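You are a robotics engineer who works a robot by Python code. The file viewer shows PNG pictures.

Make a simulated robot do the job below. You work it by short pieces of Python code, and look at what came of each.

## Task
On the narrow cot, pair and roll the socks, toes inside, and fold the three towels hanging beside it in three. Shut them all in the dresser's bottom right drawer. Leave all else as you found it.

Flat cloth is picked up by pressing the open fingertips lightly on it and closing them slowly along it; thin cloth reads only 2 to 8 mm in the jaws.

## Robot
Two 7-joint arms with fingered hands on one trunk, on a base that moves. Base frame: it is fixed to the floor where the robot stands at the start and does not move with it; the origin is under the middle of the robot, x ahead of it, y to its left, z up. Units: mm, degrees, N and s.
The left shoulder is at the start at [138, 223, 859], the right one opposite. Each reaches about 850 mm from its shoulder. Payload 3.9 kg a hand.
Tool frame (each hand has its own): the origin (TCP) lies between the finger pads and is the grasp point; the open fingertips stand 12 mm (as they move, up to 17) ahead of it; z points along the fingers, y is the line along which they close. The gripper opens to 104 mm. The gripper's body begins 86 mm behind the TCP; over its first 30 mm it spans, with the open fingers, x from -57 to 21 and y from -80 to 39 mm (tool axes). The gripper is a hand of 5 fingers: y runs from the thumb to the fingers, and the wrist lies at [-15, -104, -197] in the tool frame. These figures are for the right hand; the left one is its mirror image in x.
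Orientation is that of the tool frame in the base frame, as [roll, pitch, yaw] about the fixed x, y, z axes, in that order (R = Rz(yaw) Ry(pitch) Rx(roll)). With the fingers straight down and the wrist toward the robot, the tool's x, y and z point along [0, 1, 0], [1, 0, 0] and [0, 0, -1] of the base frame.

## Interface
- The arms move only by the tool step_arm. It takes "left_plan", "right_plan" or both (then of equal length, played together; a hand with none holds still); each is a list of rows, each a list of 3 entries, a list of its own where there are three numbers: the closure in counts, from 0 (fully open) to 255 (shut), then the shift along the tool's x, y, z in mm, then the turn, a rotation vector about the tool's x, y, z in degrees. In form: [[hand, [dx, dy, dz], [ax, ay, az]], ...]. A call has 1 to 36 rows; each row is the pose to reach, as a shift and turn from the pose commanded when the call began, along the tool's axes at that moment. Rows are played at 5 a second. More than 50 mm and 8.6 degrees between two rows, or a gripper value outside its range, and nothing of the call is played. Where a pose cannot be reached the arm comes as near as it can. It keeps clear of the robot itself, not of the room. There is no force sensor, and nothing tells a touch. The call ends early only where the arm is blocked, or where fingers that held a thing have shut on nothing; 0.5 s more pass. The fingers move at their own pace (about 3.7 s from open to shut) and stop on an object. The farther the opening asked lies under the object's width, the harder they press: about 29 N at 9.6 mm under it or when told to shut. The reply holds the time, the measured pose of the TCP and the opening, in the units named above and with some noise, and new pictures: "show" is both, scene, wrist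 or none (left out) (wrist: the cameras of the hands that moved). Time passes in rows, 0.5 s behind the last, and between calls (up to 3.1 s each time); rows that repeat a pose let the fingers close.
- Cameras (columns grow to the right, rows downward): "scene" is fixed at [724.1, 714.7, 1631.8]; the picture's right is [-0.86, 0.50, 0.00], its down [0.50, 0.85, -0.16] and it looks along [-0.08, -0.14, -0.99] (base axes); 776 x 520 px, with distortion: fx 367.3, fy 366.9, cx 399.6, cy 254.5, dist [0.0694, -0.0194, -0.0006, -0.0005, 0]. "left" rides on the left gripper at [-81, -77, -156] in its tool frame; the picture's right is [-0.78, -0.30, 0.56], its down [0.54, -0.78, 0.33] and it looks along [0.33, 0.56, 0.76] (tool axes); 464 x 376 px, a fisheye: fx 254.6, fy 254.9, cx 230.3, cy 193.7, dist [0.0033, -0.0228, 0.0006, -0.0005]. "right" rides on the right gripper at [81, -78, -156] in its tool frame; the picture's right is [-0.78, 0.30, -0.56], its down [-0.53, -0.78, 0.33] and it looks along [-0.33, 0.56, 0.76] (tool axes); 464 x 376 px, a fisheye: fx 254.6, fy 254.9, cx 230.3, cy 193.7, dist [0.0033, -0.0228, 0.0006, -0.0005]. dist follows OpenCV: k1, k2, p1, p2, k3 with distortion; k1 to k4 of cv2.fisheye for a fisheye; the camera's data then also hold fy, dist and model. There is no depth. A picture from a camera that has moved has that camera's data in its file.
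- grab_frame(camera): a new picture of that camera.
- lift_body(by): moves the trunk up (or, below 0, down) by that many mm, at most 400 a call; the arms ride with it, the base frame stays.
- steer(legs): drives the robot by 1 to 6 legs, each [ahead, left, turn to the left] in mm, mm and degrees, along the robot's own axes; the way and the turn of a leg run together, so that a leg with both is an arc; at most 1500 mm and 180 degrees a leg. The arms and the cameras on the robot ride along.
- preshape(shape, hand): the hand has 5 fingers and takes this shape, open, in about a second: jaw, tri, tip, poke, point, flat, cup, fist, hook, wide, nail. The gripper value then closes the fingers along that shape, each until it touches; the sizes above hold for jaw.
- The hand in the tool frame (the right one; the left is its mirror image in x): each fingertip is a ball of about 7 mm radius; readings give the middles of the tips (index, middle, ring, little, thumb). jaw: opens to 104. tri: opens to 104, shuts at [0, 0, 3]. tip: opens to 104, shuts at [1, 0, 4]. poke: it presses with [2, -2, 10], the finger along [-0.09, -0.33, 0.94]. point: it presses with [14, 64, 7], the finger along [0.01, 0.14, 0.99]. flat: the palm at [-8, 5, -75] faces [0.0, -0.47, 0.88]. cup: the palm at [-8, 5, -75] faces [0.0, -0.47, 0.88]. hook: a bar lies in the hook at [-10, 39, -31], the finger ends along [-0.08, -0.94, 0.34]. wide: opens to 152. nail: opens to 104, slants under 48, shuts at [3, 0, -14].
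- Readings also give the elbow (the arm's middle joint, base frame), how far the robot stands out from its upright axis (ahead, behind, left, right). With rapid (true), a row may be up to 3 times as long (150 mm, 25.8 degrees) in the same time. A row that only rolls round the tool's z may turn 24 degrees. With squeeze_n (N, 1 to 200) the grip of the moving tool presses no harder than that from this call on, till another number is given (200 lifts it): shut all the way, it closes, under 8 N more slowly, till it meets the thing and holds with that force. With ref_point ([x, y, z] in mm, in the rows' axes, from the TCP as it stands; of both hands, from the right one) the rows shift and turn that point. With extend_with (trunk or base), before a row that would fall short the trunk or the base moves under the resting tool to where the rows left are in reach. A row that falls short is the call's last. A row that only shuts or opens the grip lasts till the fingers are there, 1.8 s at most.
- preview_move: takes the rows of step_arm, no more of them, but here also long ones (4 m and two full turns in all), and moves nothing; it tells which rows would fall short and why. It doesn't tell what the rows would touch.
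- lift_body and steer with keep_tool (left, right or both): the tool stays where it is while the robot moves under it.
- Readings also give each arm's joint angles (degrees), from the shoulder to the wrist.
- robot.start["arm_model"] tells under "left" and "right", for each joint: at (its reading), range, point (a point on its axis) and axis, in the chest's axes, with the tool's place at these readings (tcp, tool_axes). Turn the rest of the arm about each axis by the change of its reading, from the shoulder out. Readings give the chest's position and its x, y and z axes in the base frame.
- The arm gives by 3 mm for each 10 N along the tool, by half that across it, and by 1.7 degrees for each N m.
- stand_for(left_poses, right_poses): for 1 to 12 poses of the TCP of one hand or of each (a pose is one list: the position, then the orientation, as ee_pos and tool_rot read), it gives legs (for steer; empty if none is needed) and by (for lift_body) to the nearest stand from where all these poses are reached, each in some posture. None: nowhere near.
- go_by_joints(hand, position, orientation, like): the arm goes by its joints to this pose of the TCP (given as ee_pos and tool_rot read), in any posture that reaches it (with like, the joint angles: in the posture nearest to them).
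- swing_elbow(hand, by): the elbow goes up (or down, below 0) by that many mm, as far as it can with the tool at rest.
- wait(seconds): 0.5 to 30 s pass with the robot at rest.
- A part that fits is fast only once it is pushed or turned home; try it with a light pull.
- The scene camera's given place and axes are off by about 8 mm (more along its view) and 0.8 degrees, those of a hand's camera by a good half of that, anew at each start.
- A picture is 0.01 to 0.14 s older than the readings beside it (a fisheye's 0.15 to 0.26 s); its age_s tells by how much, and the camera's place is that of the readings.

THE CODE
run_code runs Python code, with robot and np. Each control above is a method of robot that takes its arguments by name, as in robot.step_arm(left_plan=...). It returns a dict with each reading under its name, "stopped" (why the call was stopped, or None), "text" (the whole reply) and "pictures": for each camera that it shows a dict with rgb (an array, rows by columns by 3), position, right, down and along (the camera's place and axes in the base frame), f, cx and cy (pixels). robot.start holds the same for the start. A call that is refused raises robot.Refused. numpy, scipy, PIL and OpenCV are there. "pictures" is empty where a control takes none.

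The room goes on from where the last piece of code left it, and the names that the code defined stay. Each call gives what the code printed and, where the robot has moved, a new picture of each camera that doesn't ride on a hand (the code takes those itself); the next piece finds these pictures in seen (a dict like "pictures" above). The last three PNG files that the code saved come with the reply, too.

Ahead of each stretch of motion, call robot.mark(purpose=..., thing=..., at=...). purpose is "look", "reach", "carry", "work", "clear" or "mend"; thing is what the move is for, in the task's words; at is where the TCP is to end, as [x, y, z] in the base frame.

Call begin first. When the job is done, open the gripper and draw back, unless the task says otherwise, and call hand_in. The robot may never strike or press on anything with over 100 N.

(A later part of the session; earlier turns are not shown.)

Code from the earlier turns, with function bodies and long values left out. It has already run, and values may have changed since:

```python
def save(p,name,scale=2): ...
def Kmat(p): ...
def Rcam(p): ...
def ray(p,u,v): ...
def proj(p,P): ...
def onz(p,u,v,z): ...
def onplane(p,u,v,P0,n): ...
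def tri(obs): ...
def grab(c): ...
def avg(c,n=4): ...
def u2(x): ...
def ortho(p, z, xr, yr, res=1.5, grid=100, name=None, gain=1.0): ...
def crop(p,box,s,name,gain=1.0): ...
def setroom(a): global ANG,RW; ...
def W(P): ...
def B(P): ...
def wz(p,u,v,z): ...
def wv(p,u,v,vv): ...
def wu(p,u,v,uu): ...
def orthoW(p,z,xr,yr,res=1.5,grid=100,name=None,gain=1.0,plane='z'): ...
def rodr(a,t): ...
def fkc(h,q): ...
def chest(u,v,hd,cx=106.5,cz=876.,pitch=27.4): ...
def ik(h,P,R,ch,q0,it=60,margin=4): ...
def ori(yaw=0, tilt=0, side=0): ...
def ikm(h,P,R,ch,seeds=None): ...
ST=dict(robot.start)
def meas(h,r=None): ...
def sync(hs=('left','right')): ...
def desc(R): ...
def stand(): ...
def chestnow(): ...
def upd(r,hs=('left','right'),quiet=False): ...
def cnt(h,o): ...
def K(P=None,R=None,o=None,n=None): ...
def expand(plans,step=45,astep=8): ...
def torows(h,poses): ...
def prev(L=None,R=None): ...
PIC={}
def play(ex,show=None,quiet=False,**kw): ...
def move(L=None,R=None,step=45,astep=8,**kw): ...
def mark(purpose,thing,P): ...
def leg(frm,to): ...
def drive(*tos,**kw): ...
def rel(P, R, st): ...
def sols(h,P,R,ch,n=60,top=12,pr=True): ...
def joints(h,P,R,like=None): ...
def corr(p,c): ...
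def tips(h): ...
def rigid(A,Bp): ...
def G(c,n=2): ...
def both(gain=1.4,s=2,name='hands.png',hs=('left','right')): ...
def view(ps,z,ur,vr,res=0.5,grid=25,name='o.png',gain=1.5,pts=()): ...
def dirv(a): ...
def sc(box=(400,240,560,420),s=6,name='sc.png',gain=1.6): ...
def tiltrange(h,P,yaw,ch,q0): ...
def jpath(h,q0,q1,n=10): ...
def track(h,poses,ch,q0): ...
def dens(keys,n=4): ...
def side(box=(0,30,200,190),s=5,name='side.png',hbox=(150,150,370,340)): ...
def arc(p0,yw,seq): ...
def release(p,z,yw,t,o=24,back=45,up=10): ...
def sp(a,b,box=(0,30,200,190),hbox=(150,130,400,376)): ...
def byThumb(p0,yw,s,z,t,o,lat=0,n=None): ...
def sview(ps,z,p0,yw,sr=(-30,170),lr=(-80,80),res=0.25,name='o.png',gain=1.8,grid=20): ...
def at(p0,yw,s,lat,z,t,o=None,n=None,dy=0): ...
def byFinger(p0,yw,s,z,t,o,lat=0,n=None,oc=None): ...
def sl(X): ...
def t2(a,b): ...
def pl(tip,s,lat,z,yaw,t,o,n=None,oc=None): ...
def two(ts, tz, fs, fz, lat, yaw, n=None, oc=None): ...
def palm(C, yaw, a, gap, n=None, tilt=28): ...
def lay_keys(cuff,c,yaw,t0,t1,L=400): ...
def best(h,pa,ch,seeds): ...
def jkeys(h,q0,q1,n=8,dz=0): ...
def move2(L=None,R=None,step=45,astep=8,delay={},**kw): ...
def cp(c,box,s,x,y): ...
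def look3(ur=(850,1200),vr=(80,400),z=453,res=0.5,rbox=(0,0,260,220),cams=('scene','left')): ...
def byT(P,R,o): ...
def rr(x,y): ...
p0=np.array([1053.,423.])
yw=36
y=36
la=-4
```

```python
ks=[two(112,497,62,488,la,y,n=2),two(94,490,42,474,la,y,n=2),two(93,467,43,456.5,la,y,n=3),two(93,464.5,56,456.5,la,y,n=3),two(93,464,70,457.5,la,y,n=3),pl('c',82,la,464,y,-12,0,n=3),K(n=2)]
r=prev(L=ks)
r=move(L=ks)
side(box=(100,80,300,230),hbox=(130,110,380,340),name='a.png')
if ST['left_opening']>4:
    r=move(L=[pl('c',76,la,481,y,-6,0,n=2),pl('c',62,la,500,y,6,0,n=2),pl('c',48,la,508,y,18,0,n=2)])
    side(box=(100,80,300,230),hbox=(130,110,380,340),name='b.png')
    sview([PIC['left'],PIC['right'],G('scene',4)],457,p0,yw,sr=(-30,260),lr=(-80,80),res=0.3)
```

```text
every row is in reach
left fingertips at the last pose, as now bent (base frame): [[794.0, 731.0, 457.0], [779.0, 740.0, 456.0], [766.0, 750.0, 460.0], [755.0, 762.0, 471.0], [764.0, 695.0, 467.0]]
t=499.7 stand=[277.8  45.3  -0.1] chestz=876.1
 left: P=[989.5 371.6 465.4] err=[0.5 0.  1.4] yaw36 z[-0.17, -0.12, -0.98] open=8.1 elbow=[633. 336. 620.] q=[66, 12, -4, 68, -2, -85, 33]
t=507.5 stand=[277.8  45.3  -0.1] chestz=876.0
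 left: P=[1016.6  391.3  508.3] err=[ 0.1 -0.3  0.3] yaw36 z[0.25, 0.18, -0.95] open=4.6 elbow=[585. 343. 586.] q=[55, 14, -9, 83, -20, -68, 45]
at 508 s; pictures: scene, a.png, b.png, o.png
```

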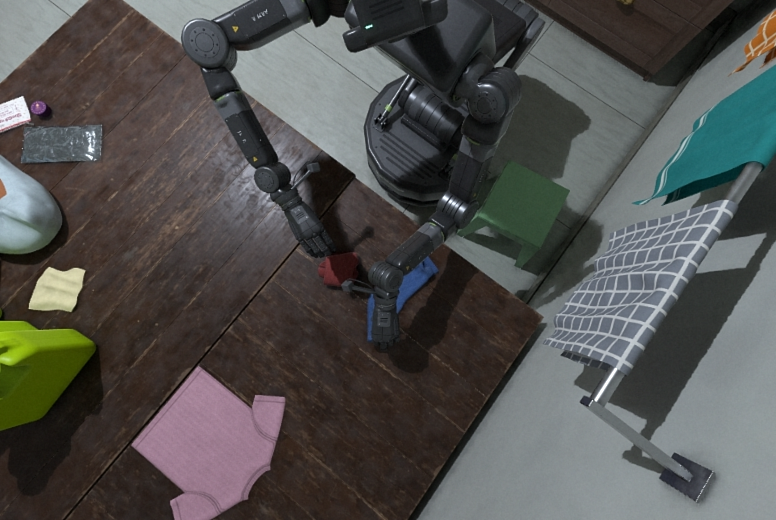

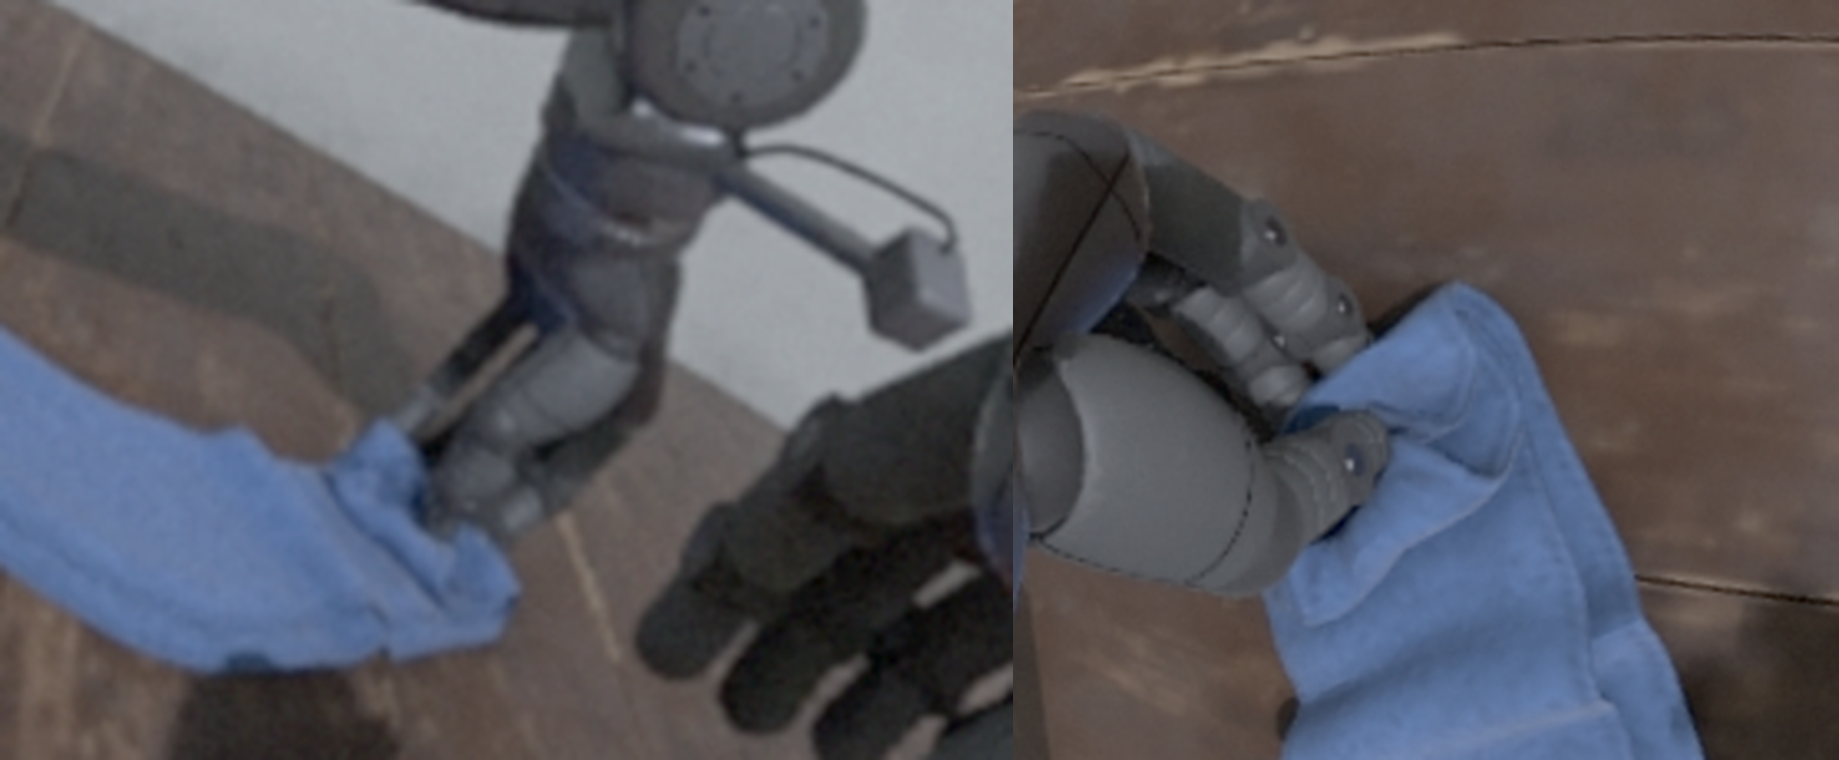

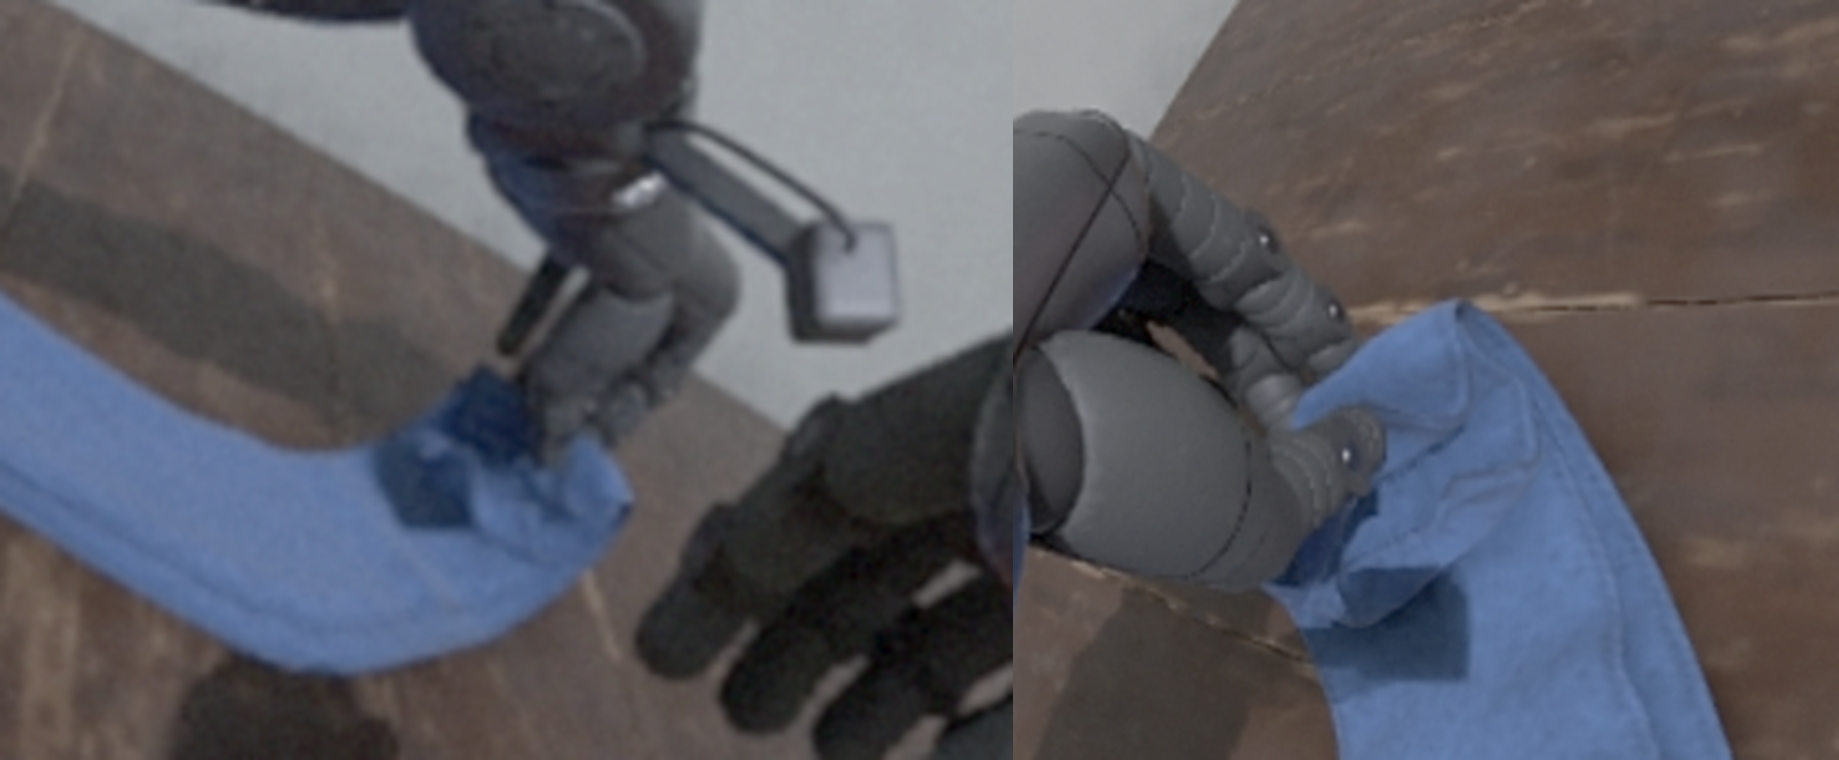

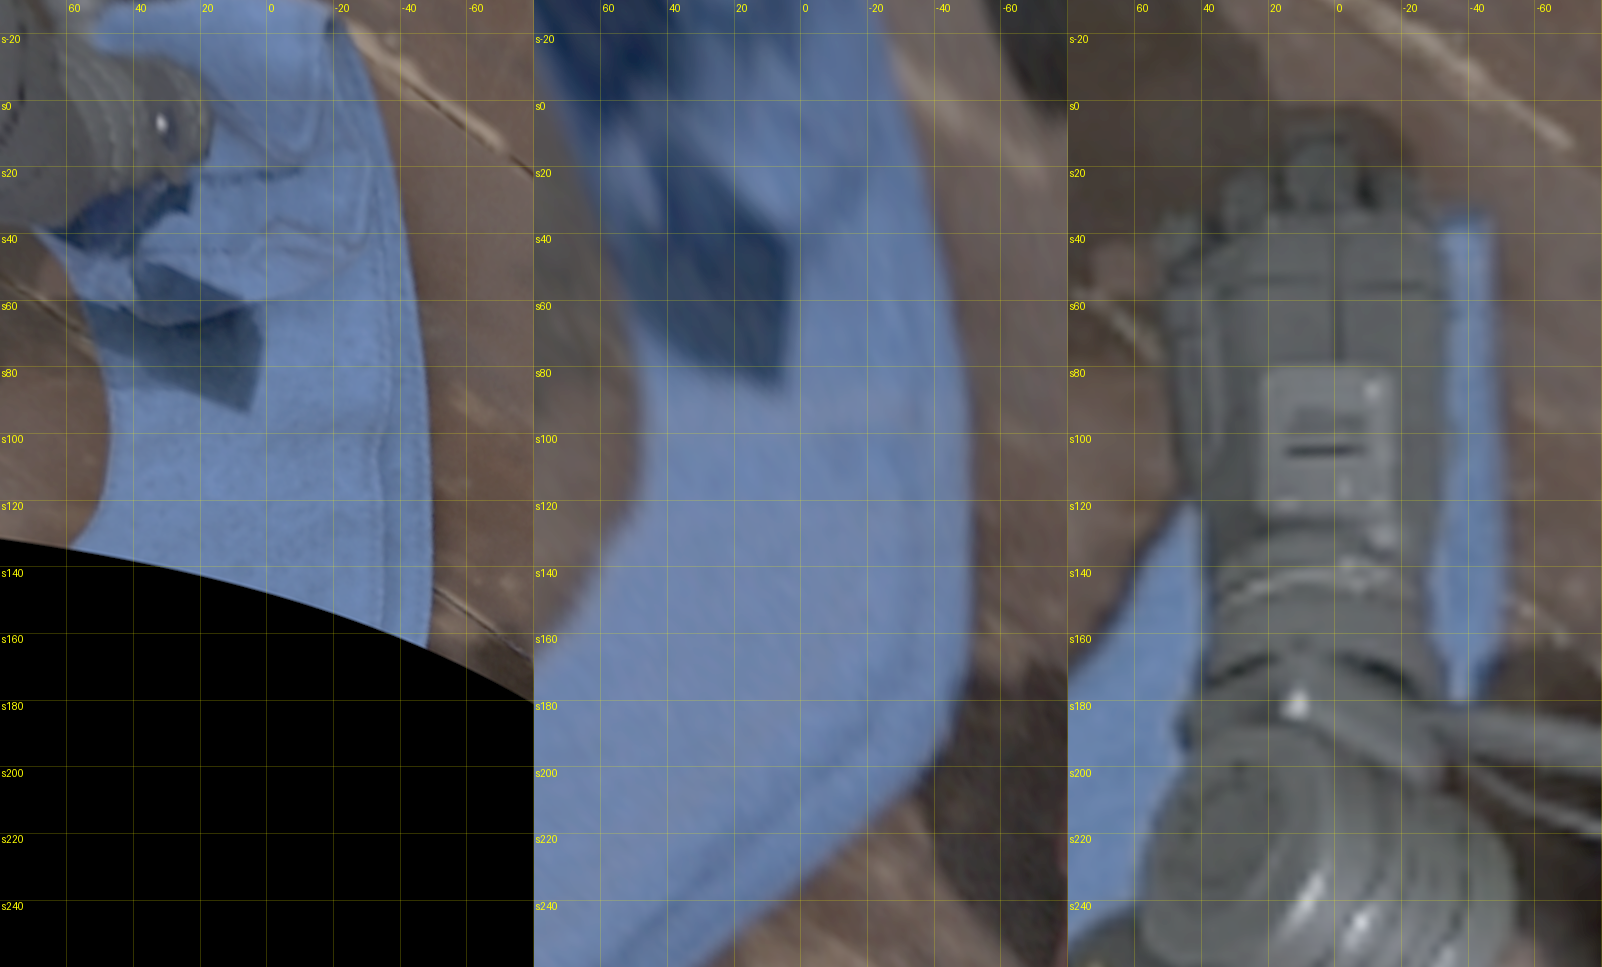

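```python
mark('work','blue socks',pl('c',108,1,481,27,52,0)['P'])
r=move(L=[pl('c',56,la,510,35,36,0,n=2),pl('c',66,la,503,34,50,0,n=2),pl('c',85,-2,497,31,53,0,n=2)])
side(box=(100,80,300,230),hbox=(130,110,380,340),name='b.png')
```

```text
t=509.4 stand=[277.8  45.3  -0.1] chestz=875.7
 left: P=[985.  370.4 497.2] err=[-0.4 -1.   0.2] yaw31 z[0.69, 0.41, -0.6] open=4.1 elbow=[494. 347. 549.] q=[37, 15, -18, 86, -72, -47, 89]
at 515 s; pictures: scene, b.png
```

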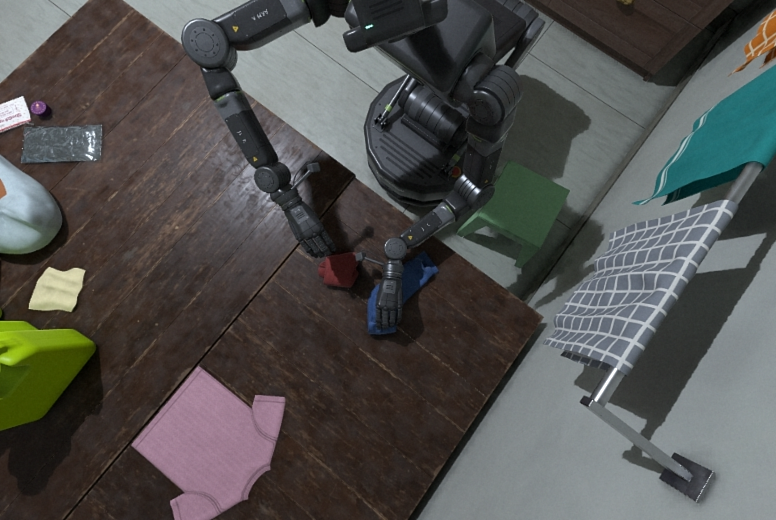

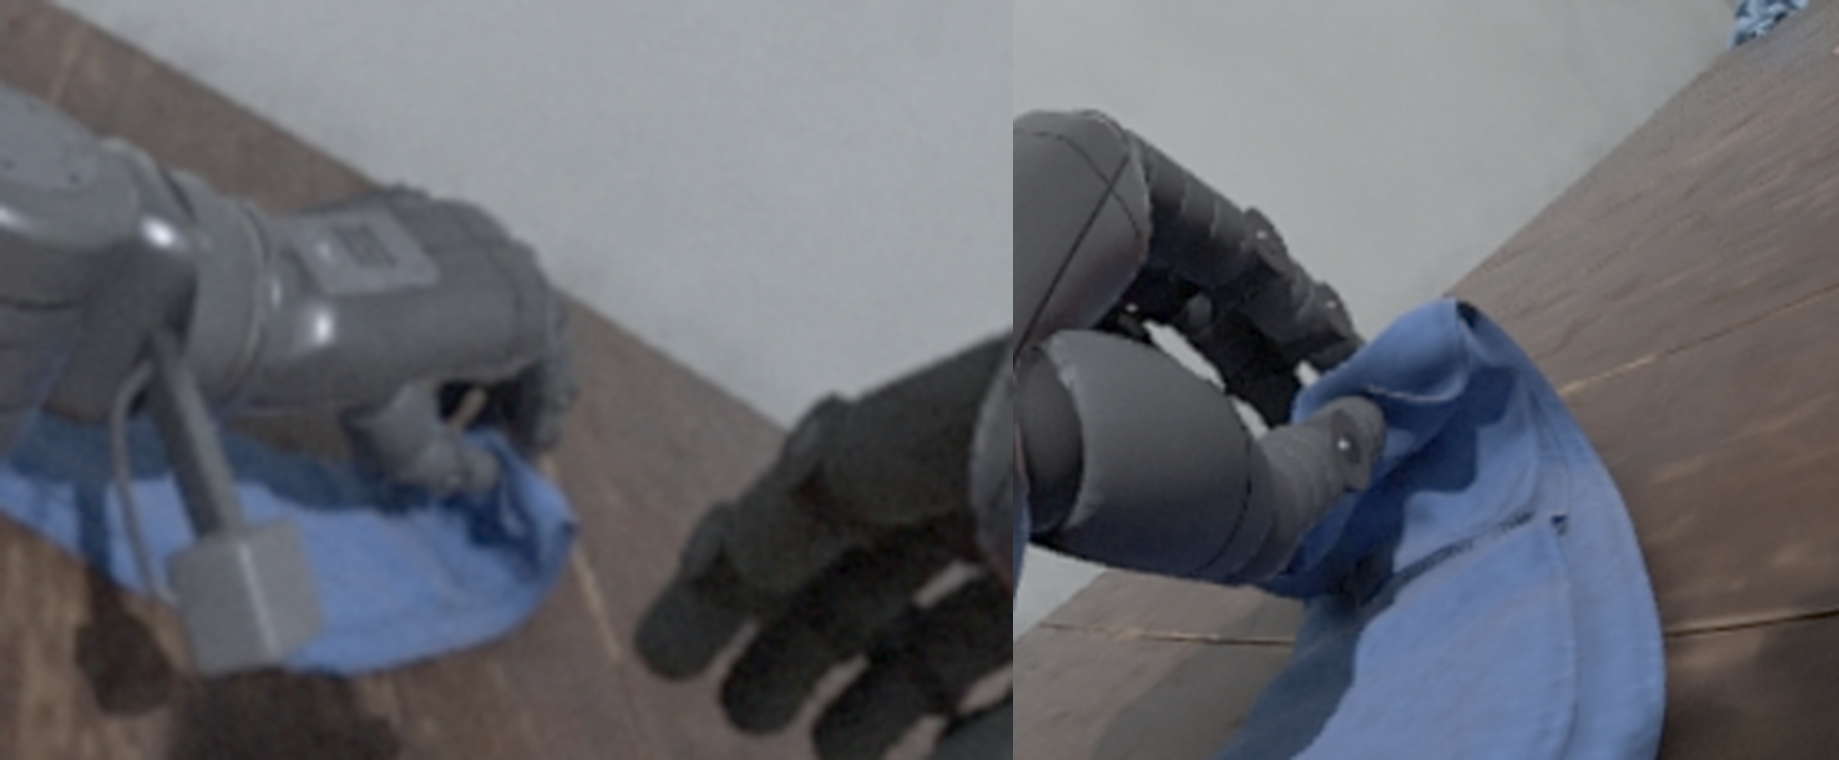

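```python
def sl(P): 
    d=np.array(P[:2])-p0; return np.array([-d@dirv(yw), d@dirv(yw+90), P[2]]).round()
for x,y_ in ((241,288.6),(262,277),(288,266),(295,268)):
    print([sl(wz(PIC['left'],x,y_,z)) for z in (461,466,471)])
sview([PIC['left'],PIC['right'],G('scene',4)],463,p0,yw,sr=(10,200),lr=(-80,80),res=0.28)
```

```text
[array([ 93.,  12., 461.]), array([106.,   6., 466.]), array([119.,  -0., 471.])]
[array([ 92.,  -8., 461.]), array([105., -12., 466.]), array([118., -17., 471.])]
[array([ 98., -30., 461.]), array([111., -33., 466.]), array([123., -36., 471.])]
[array([108., -36., 461.]), array([119., -38., 466.]), array([131., -41., 471.])]
at 520 s; pictures: o.png
```

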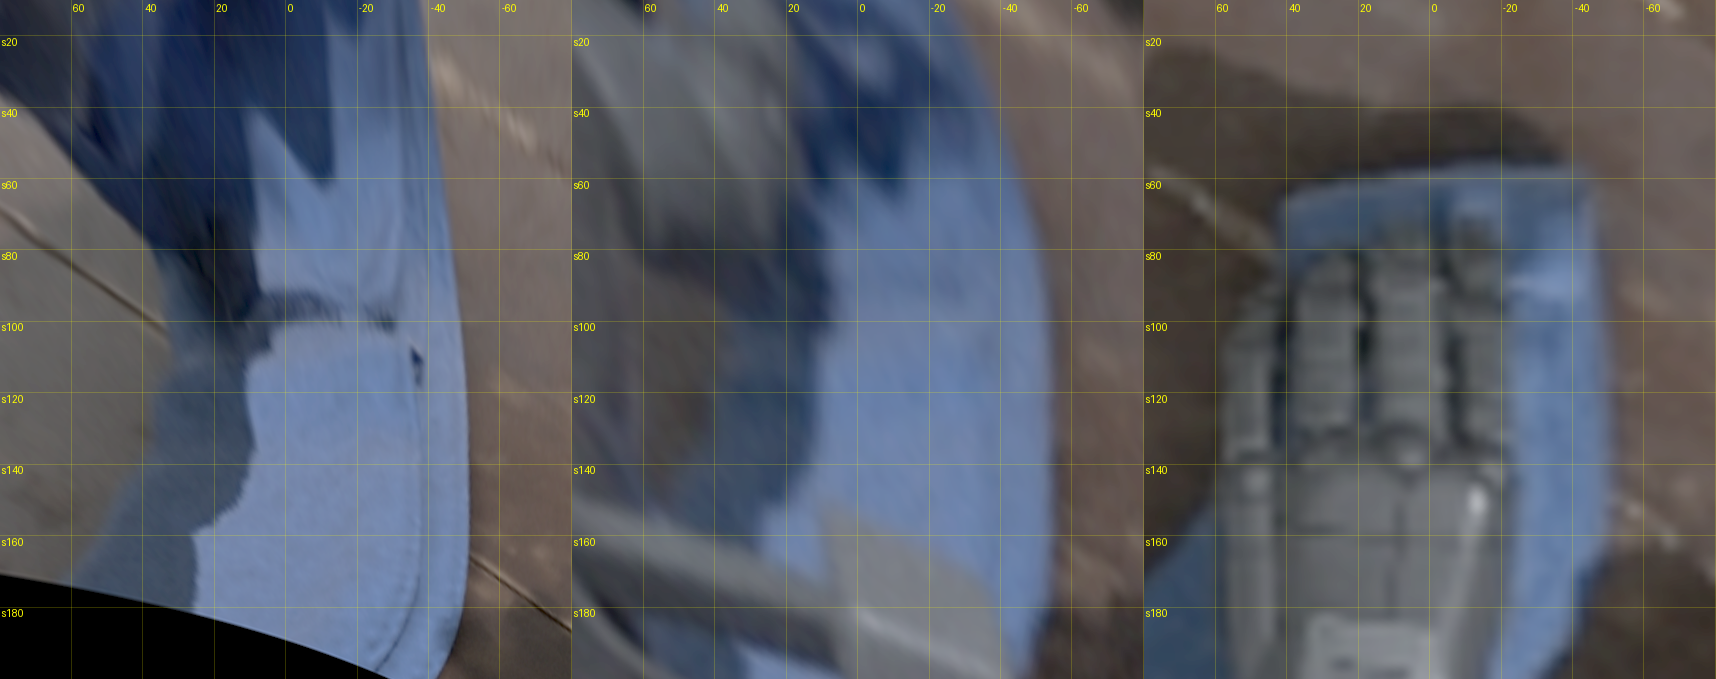

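```python
la=2; y=27
r=move(L=[pl('c',106,0,494,29,53,0,n=2),pl('c',121,la,484,y,52,0,n=2)])
side(box=(60,80,280,230),hbox=(130,110,380,340),name='a.png')
r=move(L=[two(138,472,116,487,la,y,n=2),two(154,476,116,481,la+3,y,n=3),two(162,483,114,474,la+4,y,n=3)])
side(box=(60,80,280,230),hbox=(130,110,380,340),name='b.png')
sview([PIC['left'],PIC['right']],468,p0,yw,sr=(30,230),lr=(-80,90),res=0.2)
```

```text
t=524.8 stand=[277.8  45.3  -0.1] chestz=875.8
 left: P=[954.  352.  484.5] err=[ 0.  -1.5  0.5] yaw27 z[0.7, 0.36, -0.61] open=4.1 elbow=[460. 355. 545.] q=[31, 17, -18, 91, -72, -45, 89]
t=527.1 stand=[277.8  45.3  -0.1] chestz=875.4
 left: P=[938.7 345.7 482. ] err=[ 0.3 -1.3  0. ] yaw27 z[-0.15, -0.08, -0.99] open=33.4 elbow=[584. 368. 594.] q=[56, 19, -10, 89, 7, -91, 34]
at 527 s; pictures: scene, a.png, b.png, o.png
```

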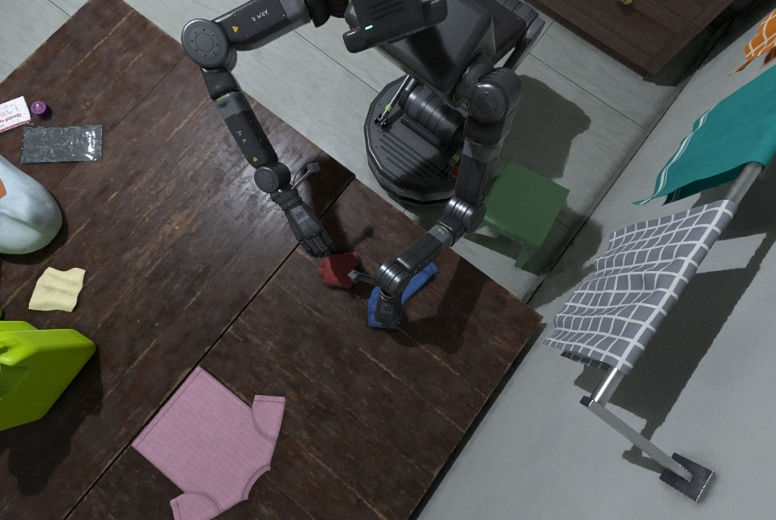

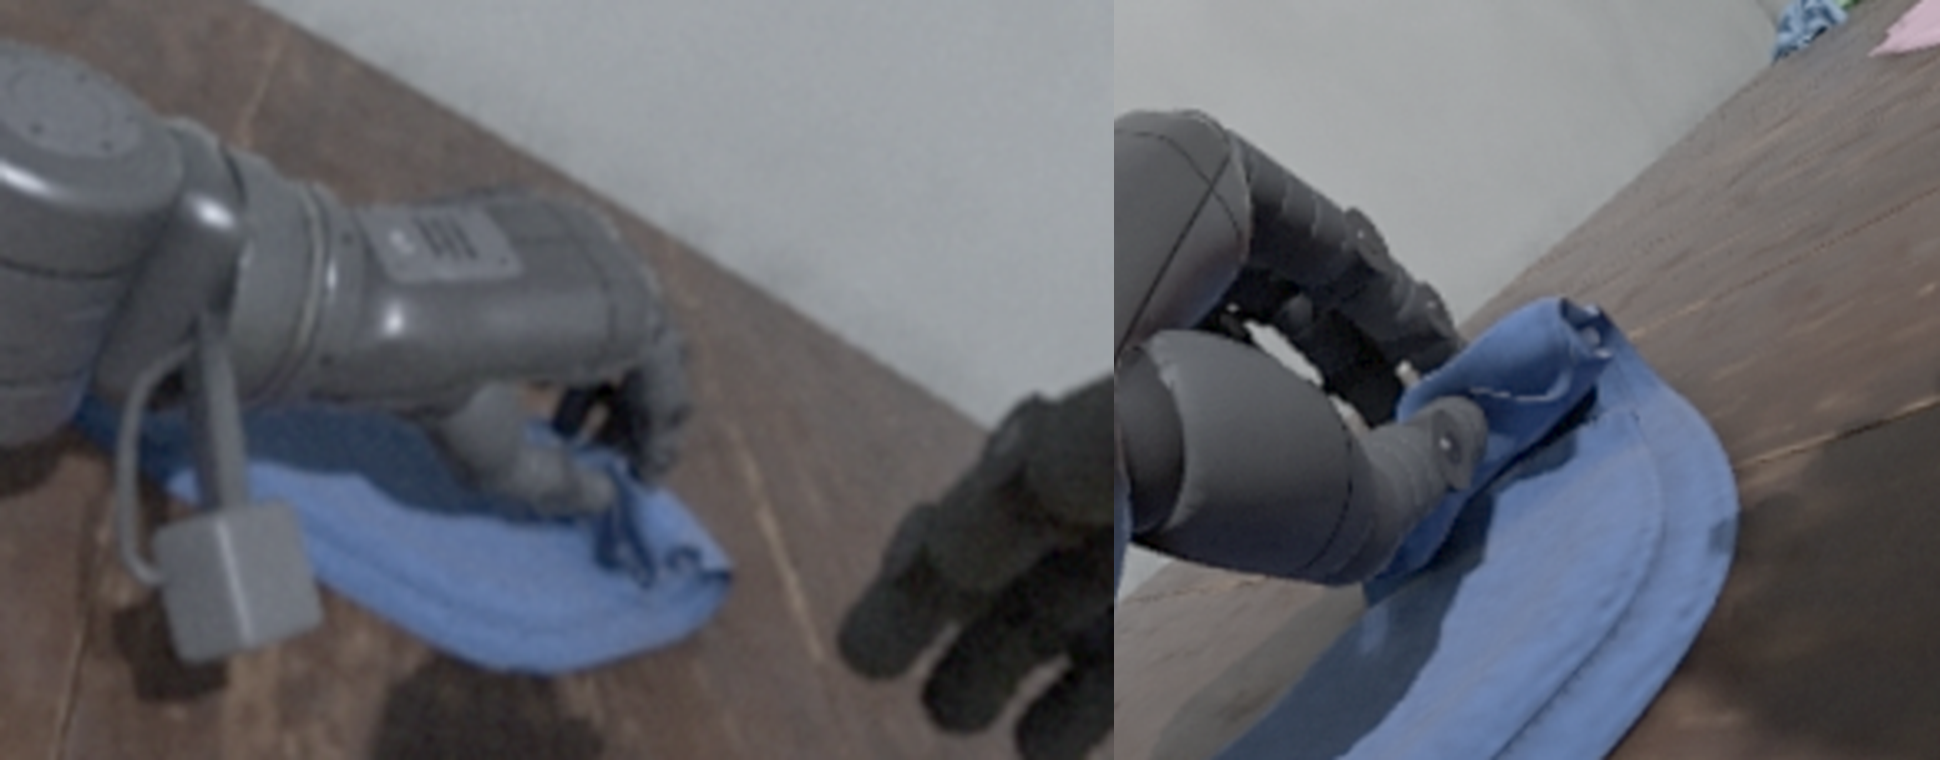

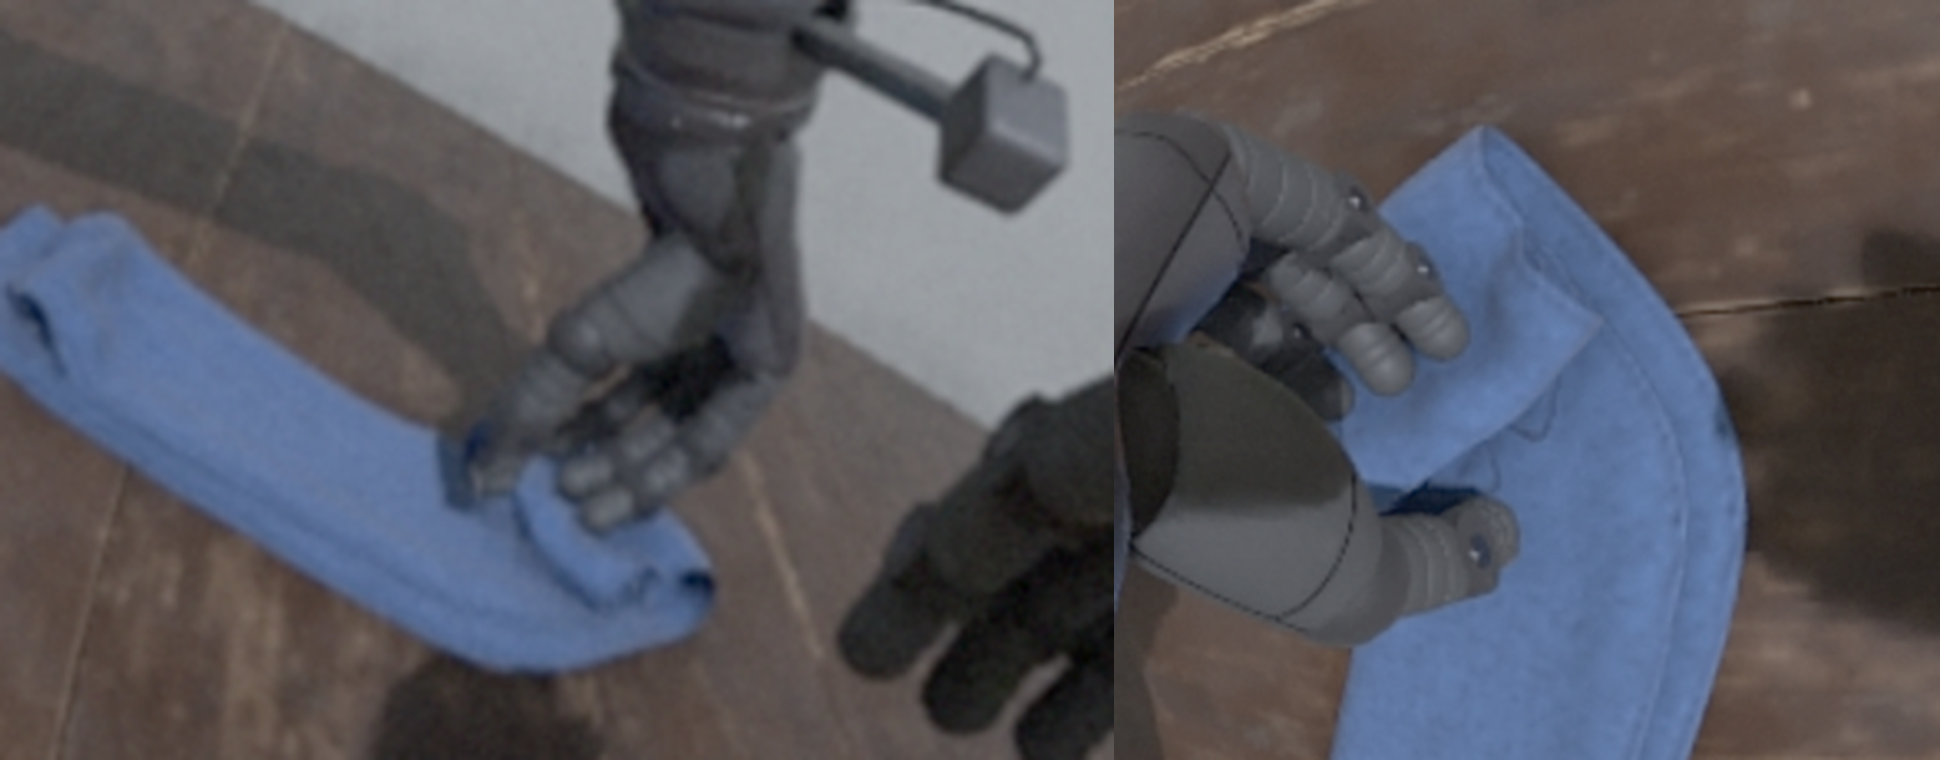

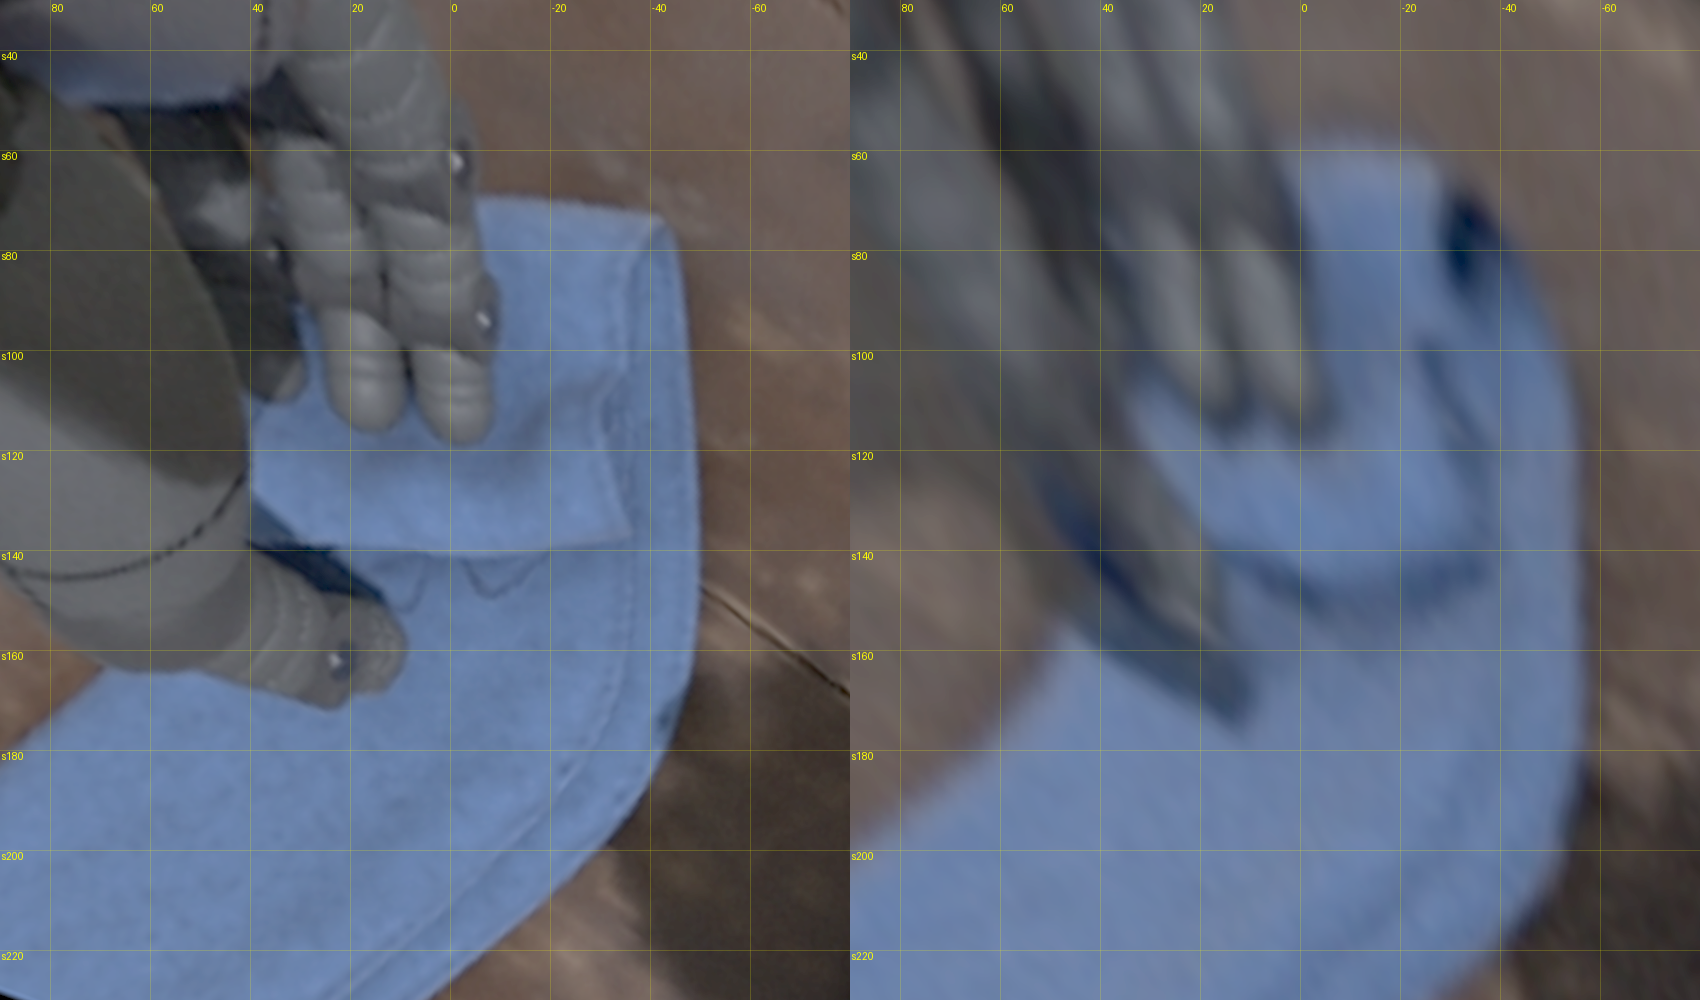

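```python
la=-2; y=34
ks=[two(150,502,100,492,4,29,n=2),two(112,500,55,482,la,y,n=3),two(103,474,52,456.5,la,y,n=3),two(103,469,64,456.5,la,y,n=3),two(103,467.5,78,457.5,la,y,n=3),pl('c',91,la,466,y,-16,0,n=3),K(n=2)]
r=prev(L=ks)
mark('work','blue socks',ks[-2]['P'])
r=move(L=ks)
side(box=(60,80,280,230),hbox=(130,110,380,340),name='a.png')
if ST['left_opening']>4:
    r=move(L=[pl('c',88,la,485,y,-8,0,n=2),pl('c',86,2,508,30,8,0,n=2),pl('c',98,8,525,24,26,0,n=2)])
    side(box=(60,80,280,230),hbox=(130,110,380,376),name='b.png')
    view([PIC['left'],PIC['right'],G('scene',4)],457,(680,1060),(240,500),res=0.45,grid=50)
```

```text
every row is in reach
left fingertips at the last pose, as now bent (base frame): [[788.0, 724.0, 456.0], [774.0, 733.0, 456.0], [760.0, 743.0, 459.0], [751.0, 756.0, 471.0], [757.0, 688.0, 470.0]]
t=531.3 stand=[277.8  45.3   0. ] chestz=875.4
 left: P=[980.9 366.7 468. ] err=[ 0.3 -1.2  2. ] yaw34 z[-0.23, -0.16, -0.96] open=11.1 elbow=[634. 356. 627.] q=[67, 16, -9, 68, 7, -88, 34]
t=533.7 stand=[277.8  45.3  -0.1] chestz=875.6
 left: P=[968.6 370.  525.9] err=[-0.4 -1.8  0.9] yaw24 z[0.4, 0.18, -0.9] open=8.4 elbow=[518. 395. 573.] q=[43, 24, -14, 102, -15, -62, 46]
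at 534 s; pictures: scene, a.png, b.png, o.png
```

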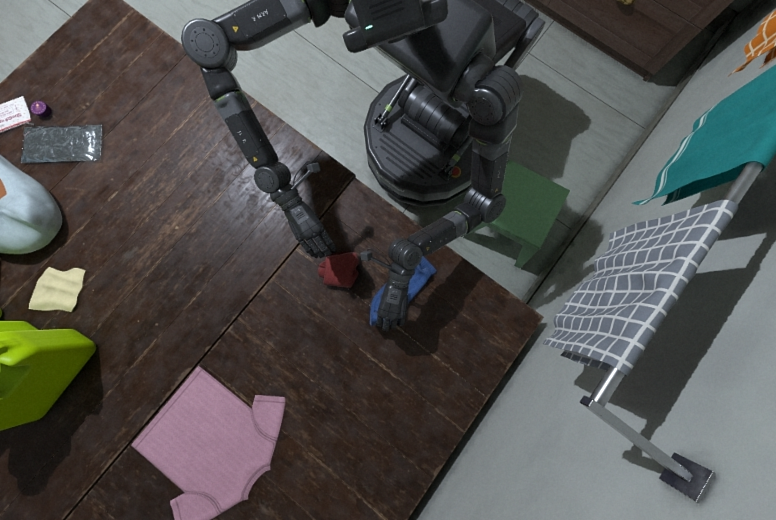

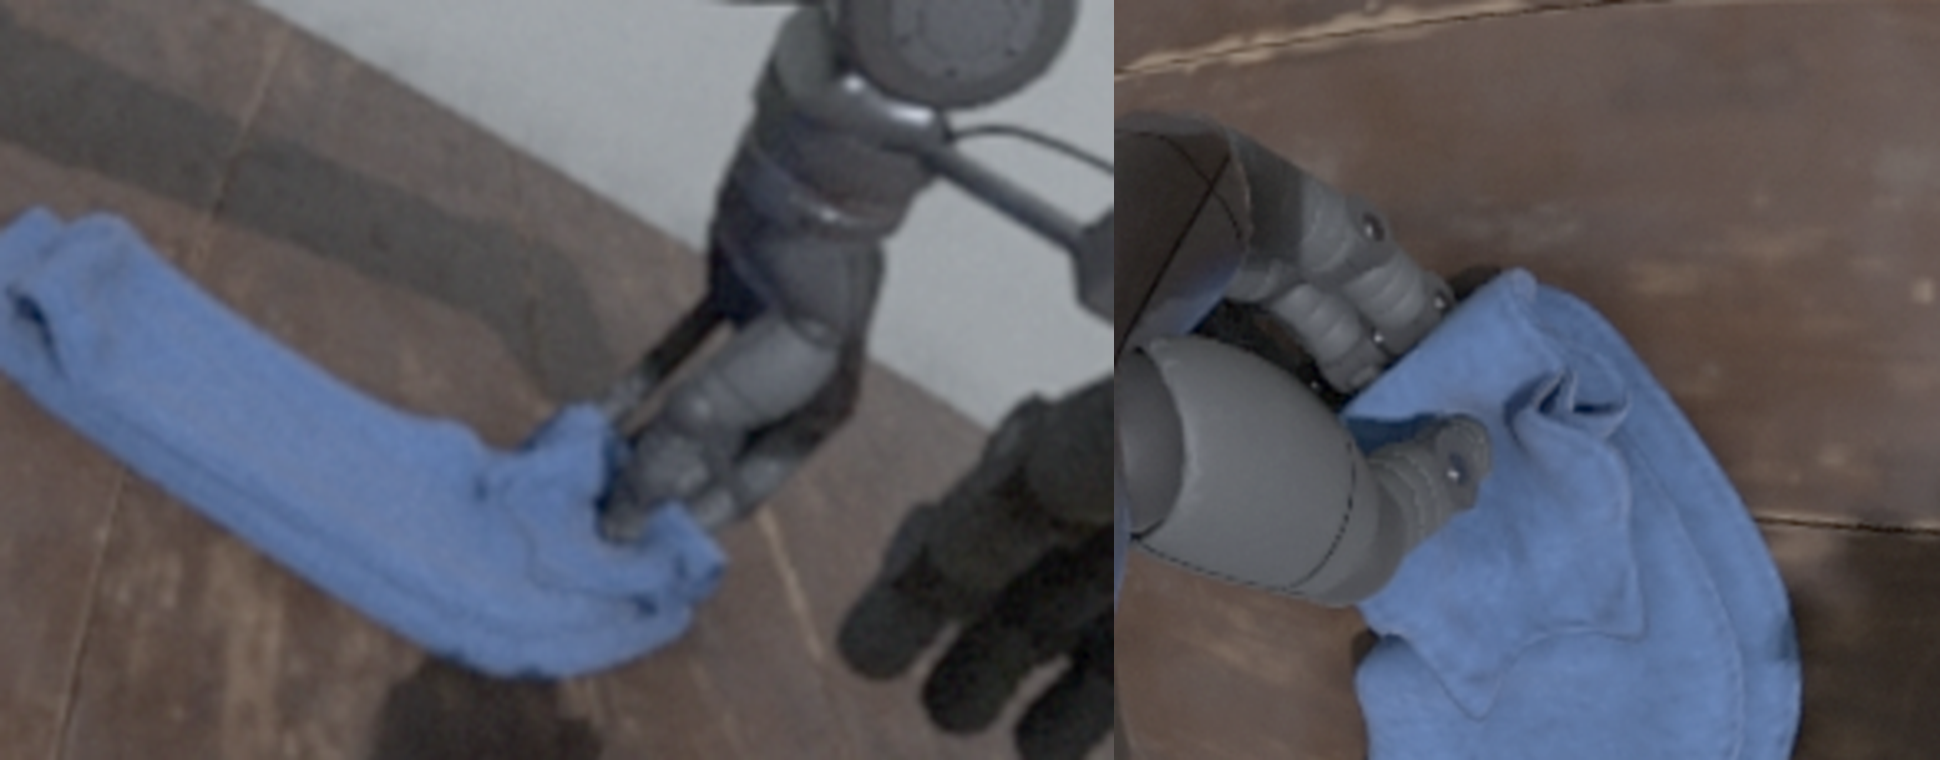

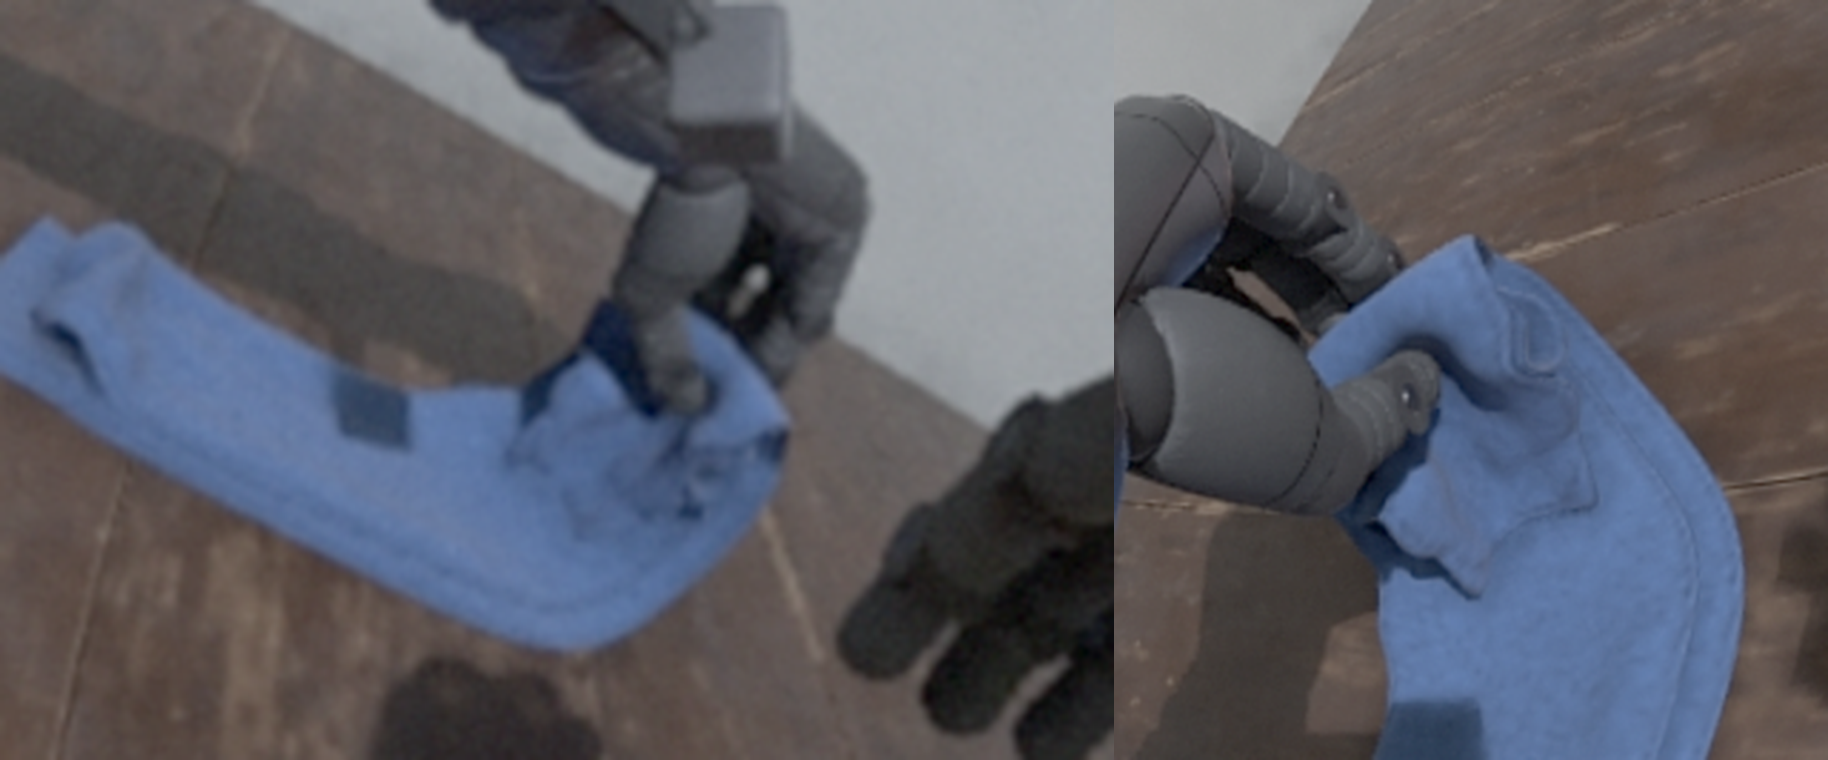

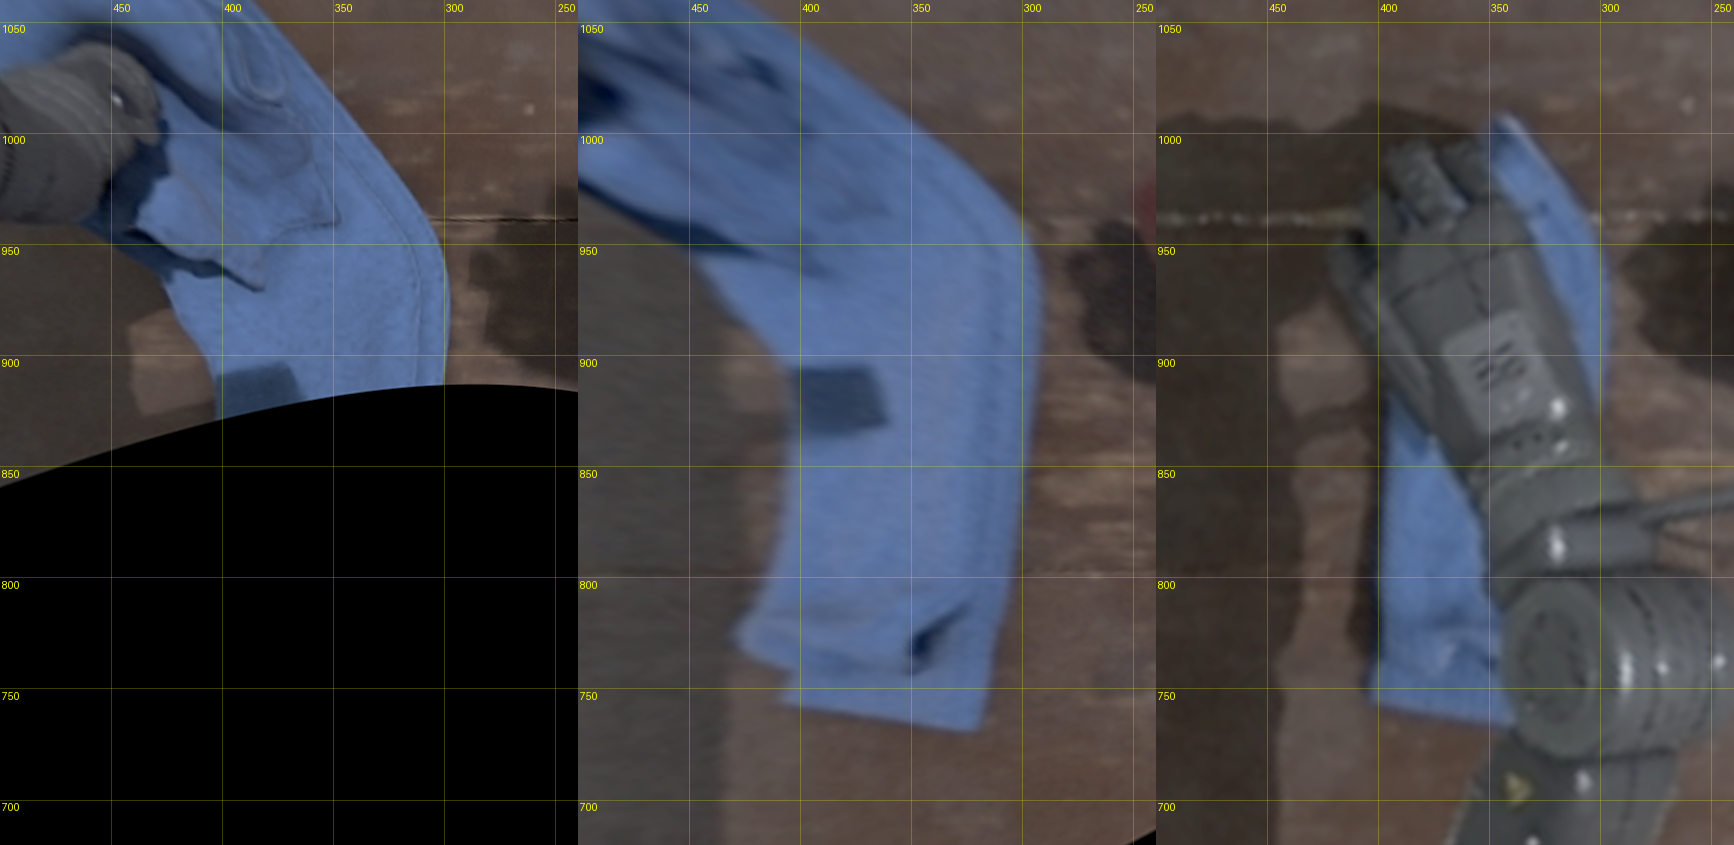

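```python
mark('work','blue socks',(870,361,487))
r=move(L=[K((955,364,532),ori(15,40),0,2),K((936,359,530),ori(7,52),0,2)])
side(box=(60,60,280,230),hbox=(130,110,380,376),name='b.png')
view([PIC['left'],PIC['right'],G('scene',4)],461,(800,1060),(260,460),res=0.35,grid=25)
```

```text
t=535.6 stand=[277.8  45.3  -0.1] chestz=875.9
 left: P=[935.9 358.4 530.4] err=[-0.1 -0.6  0.4] yaw7 z[0.78, 0.1, -0.61] open=7.8 elbow=[414. 384. 552.] q=[23, 21, -4, 104, -42, -17, 62]
at 536 s; pictures: scene, b.png, o.png
```

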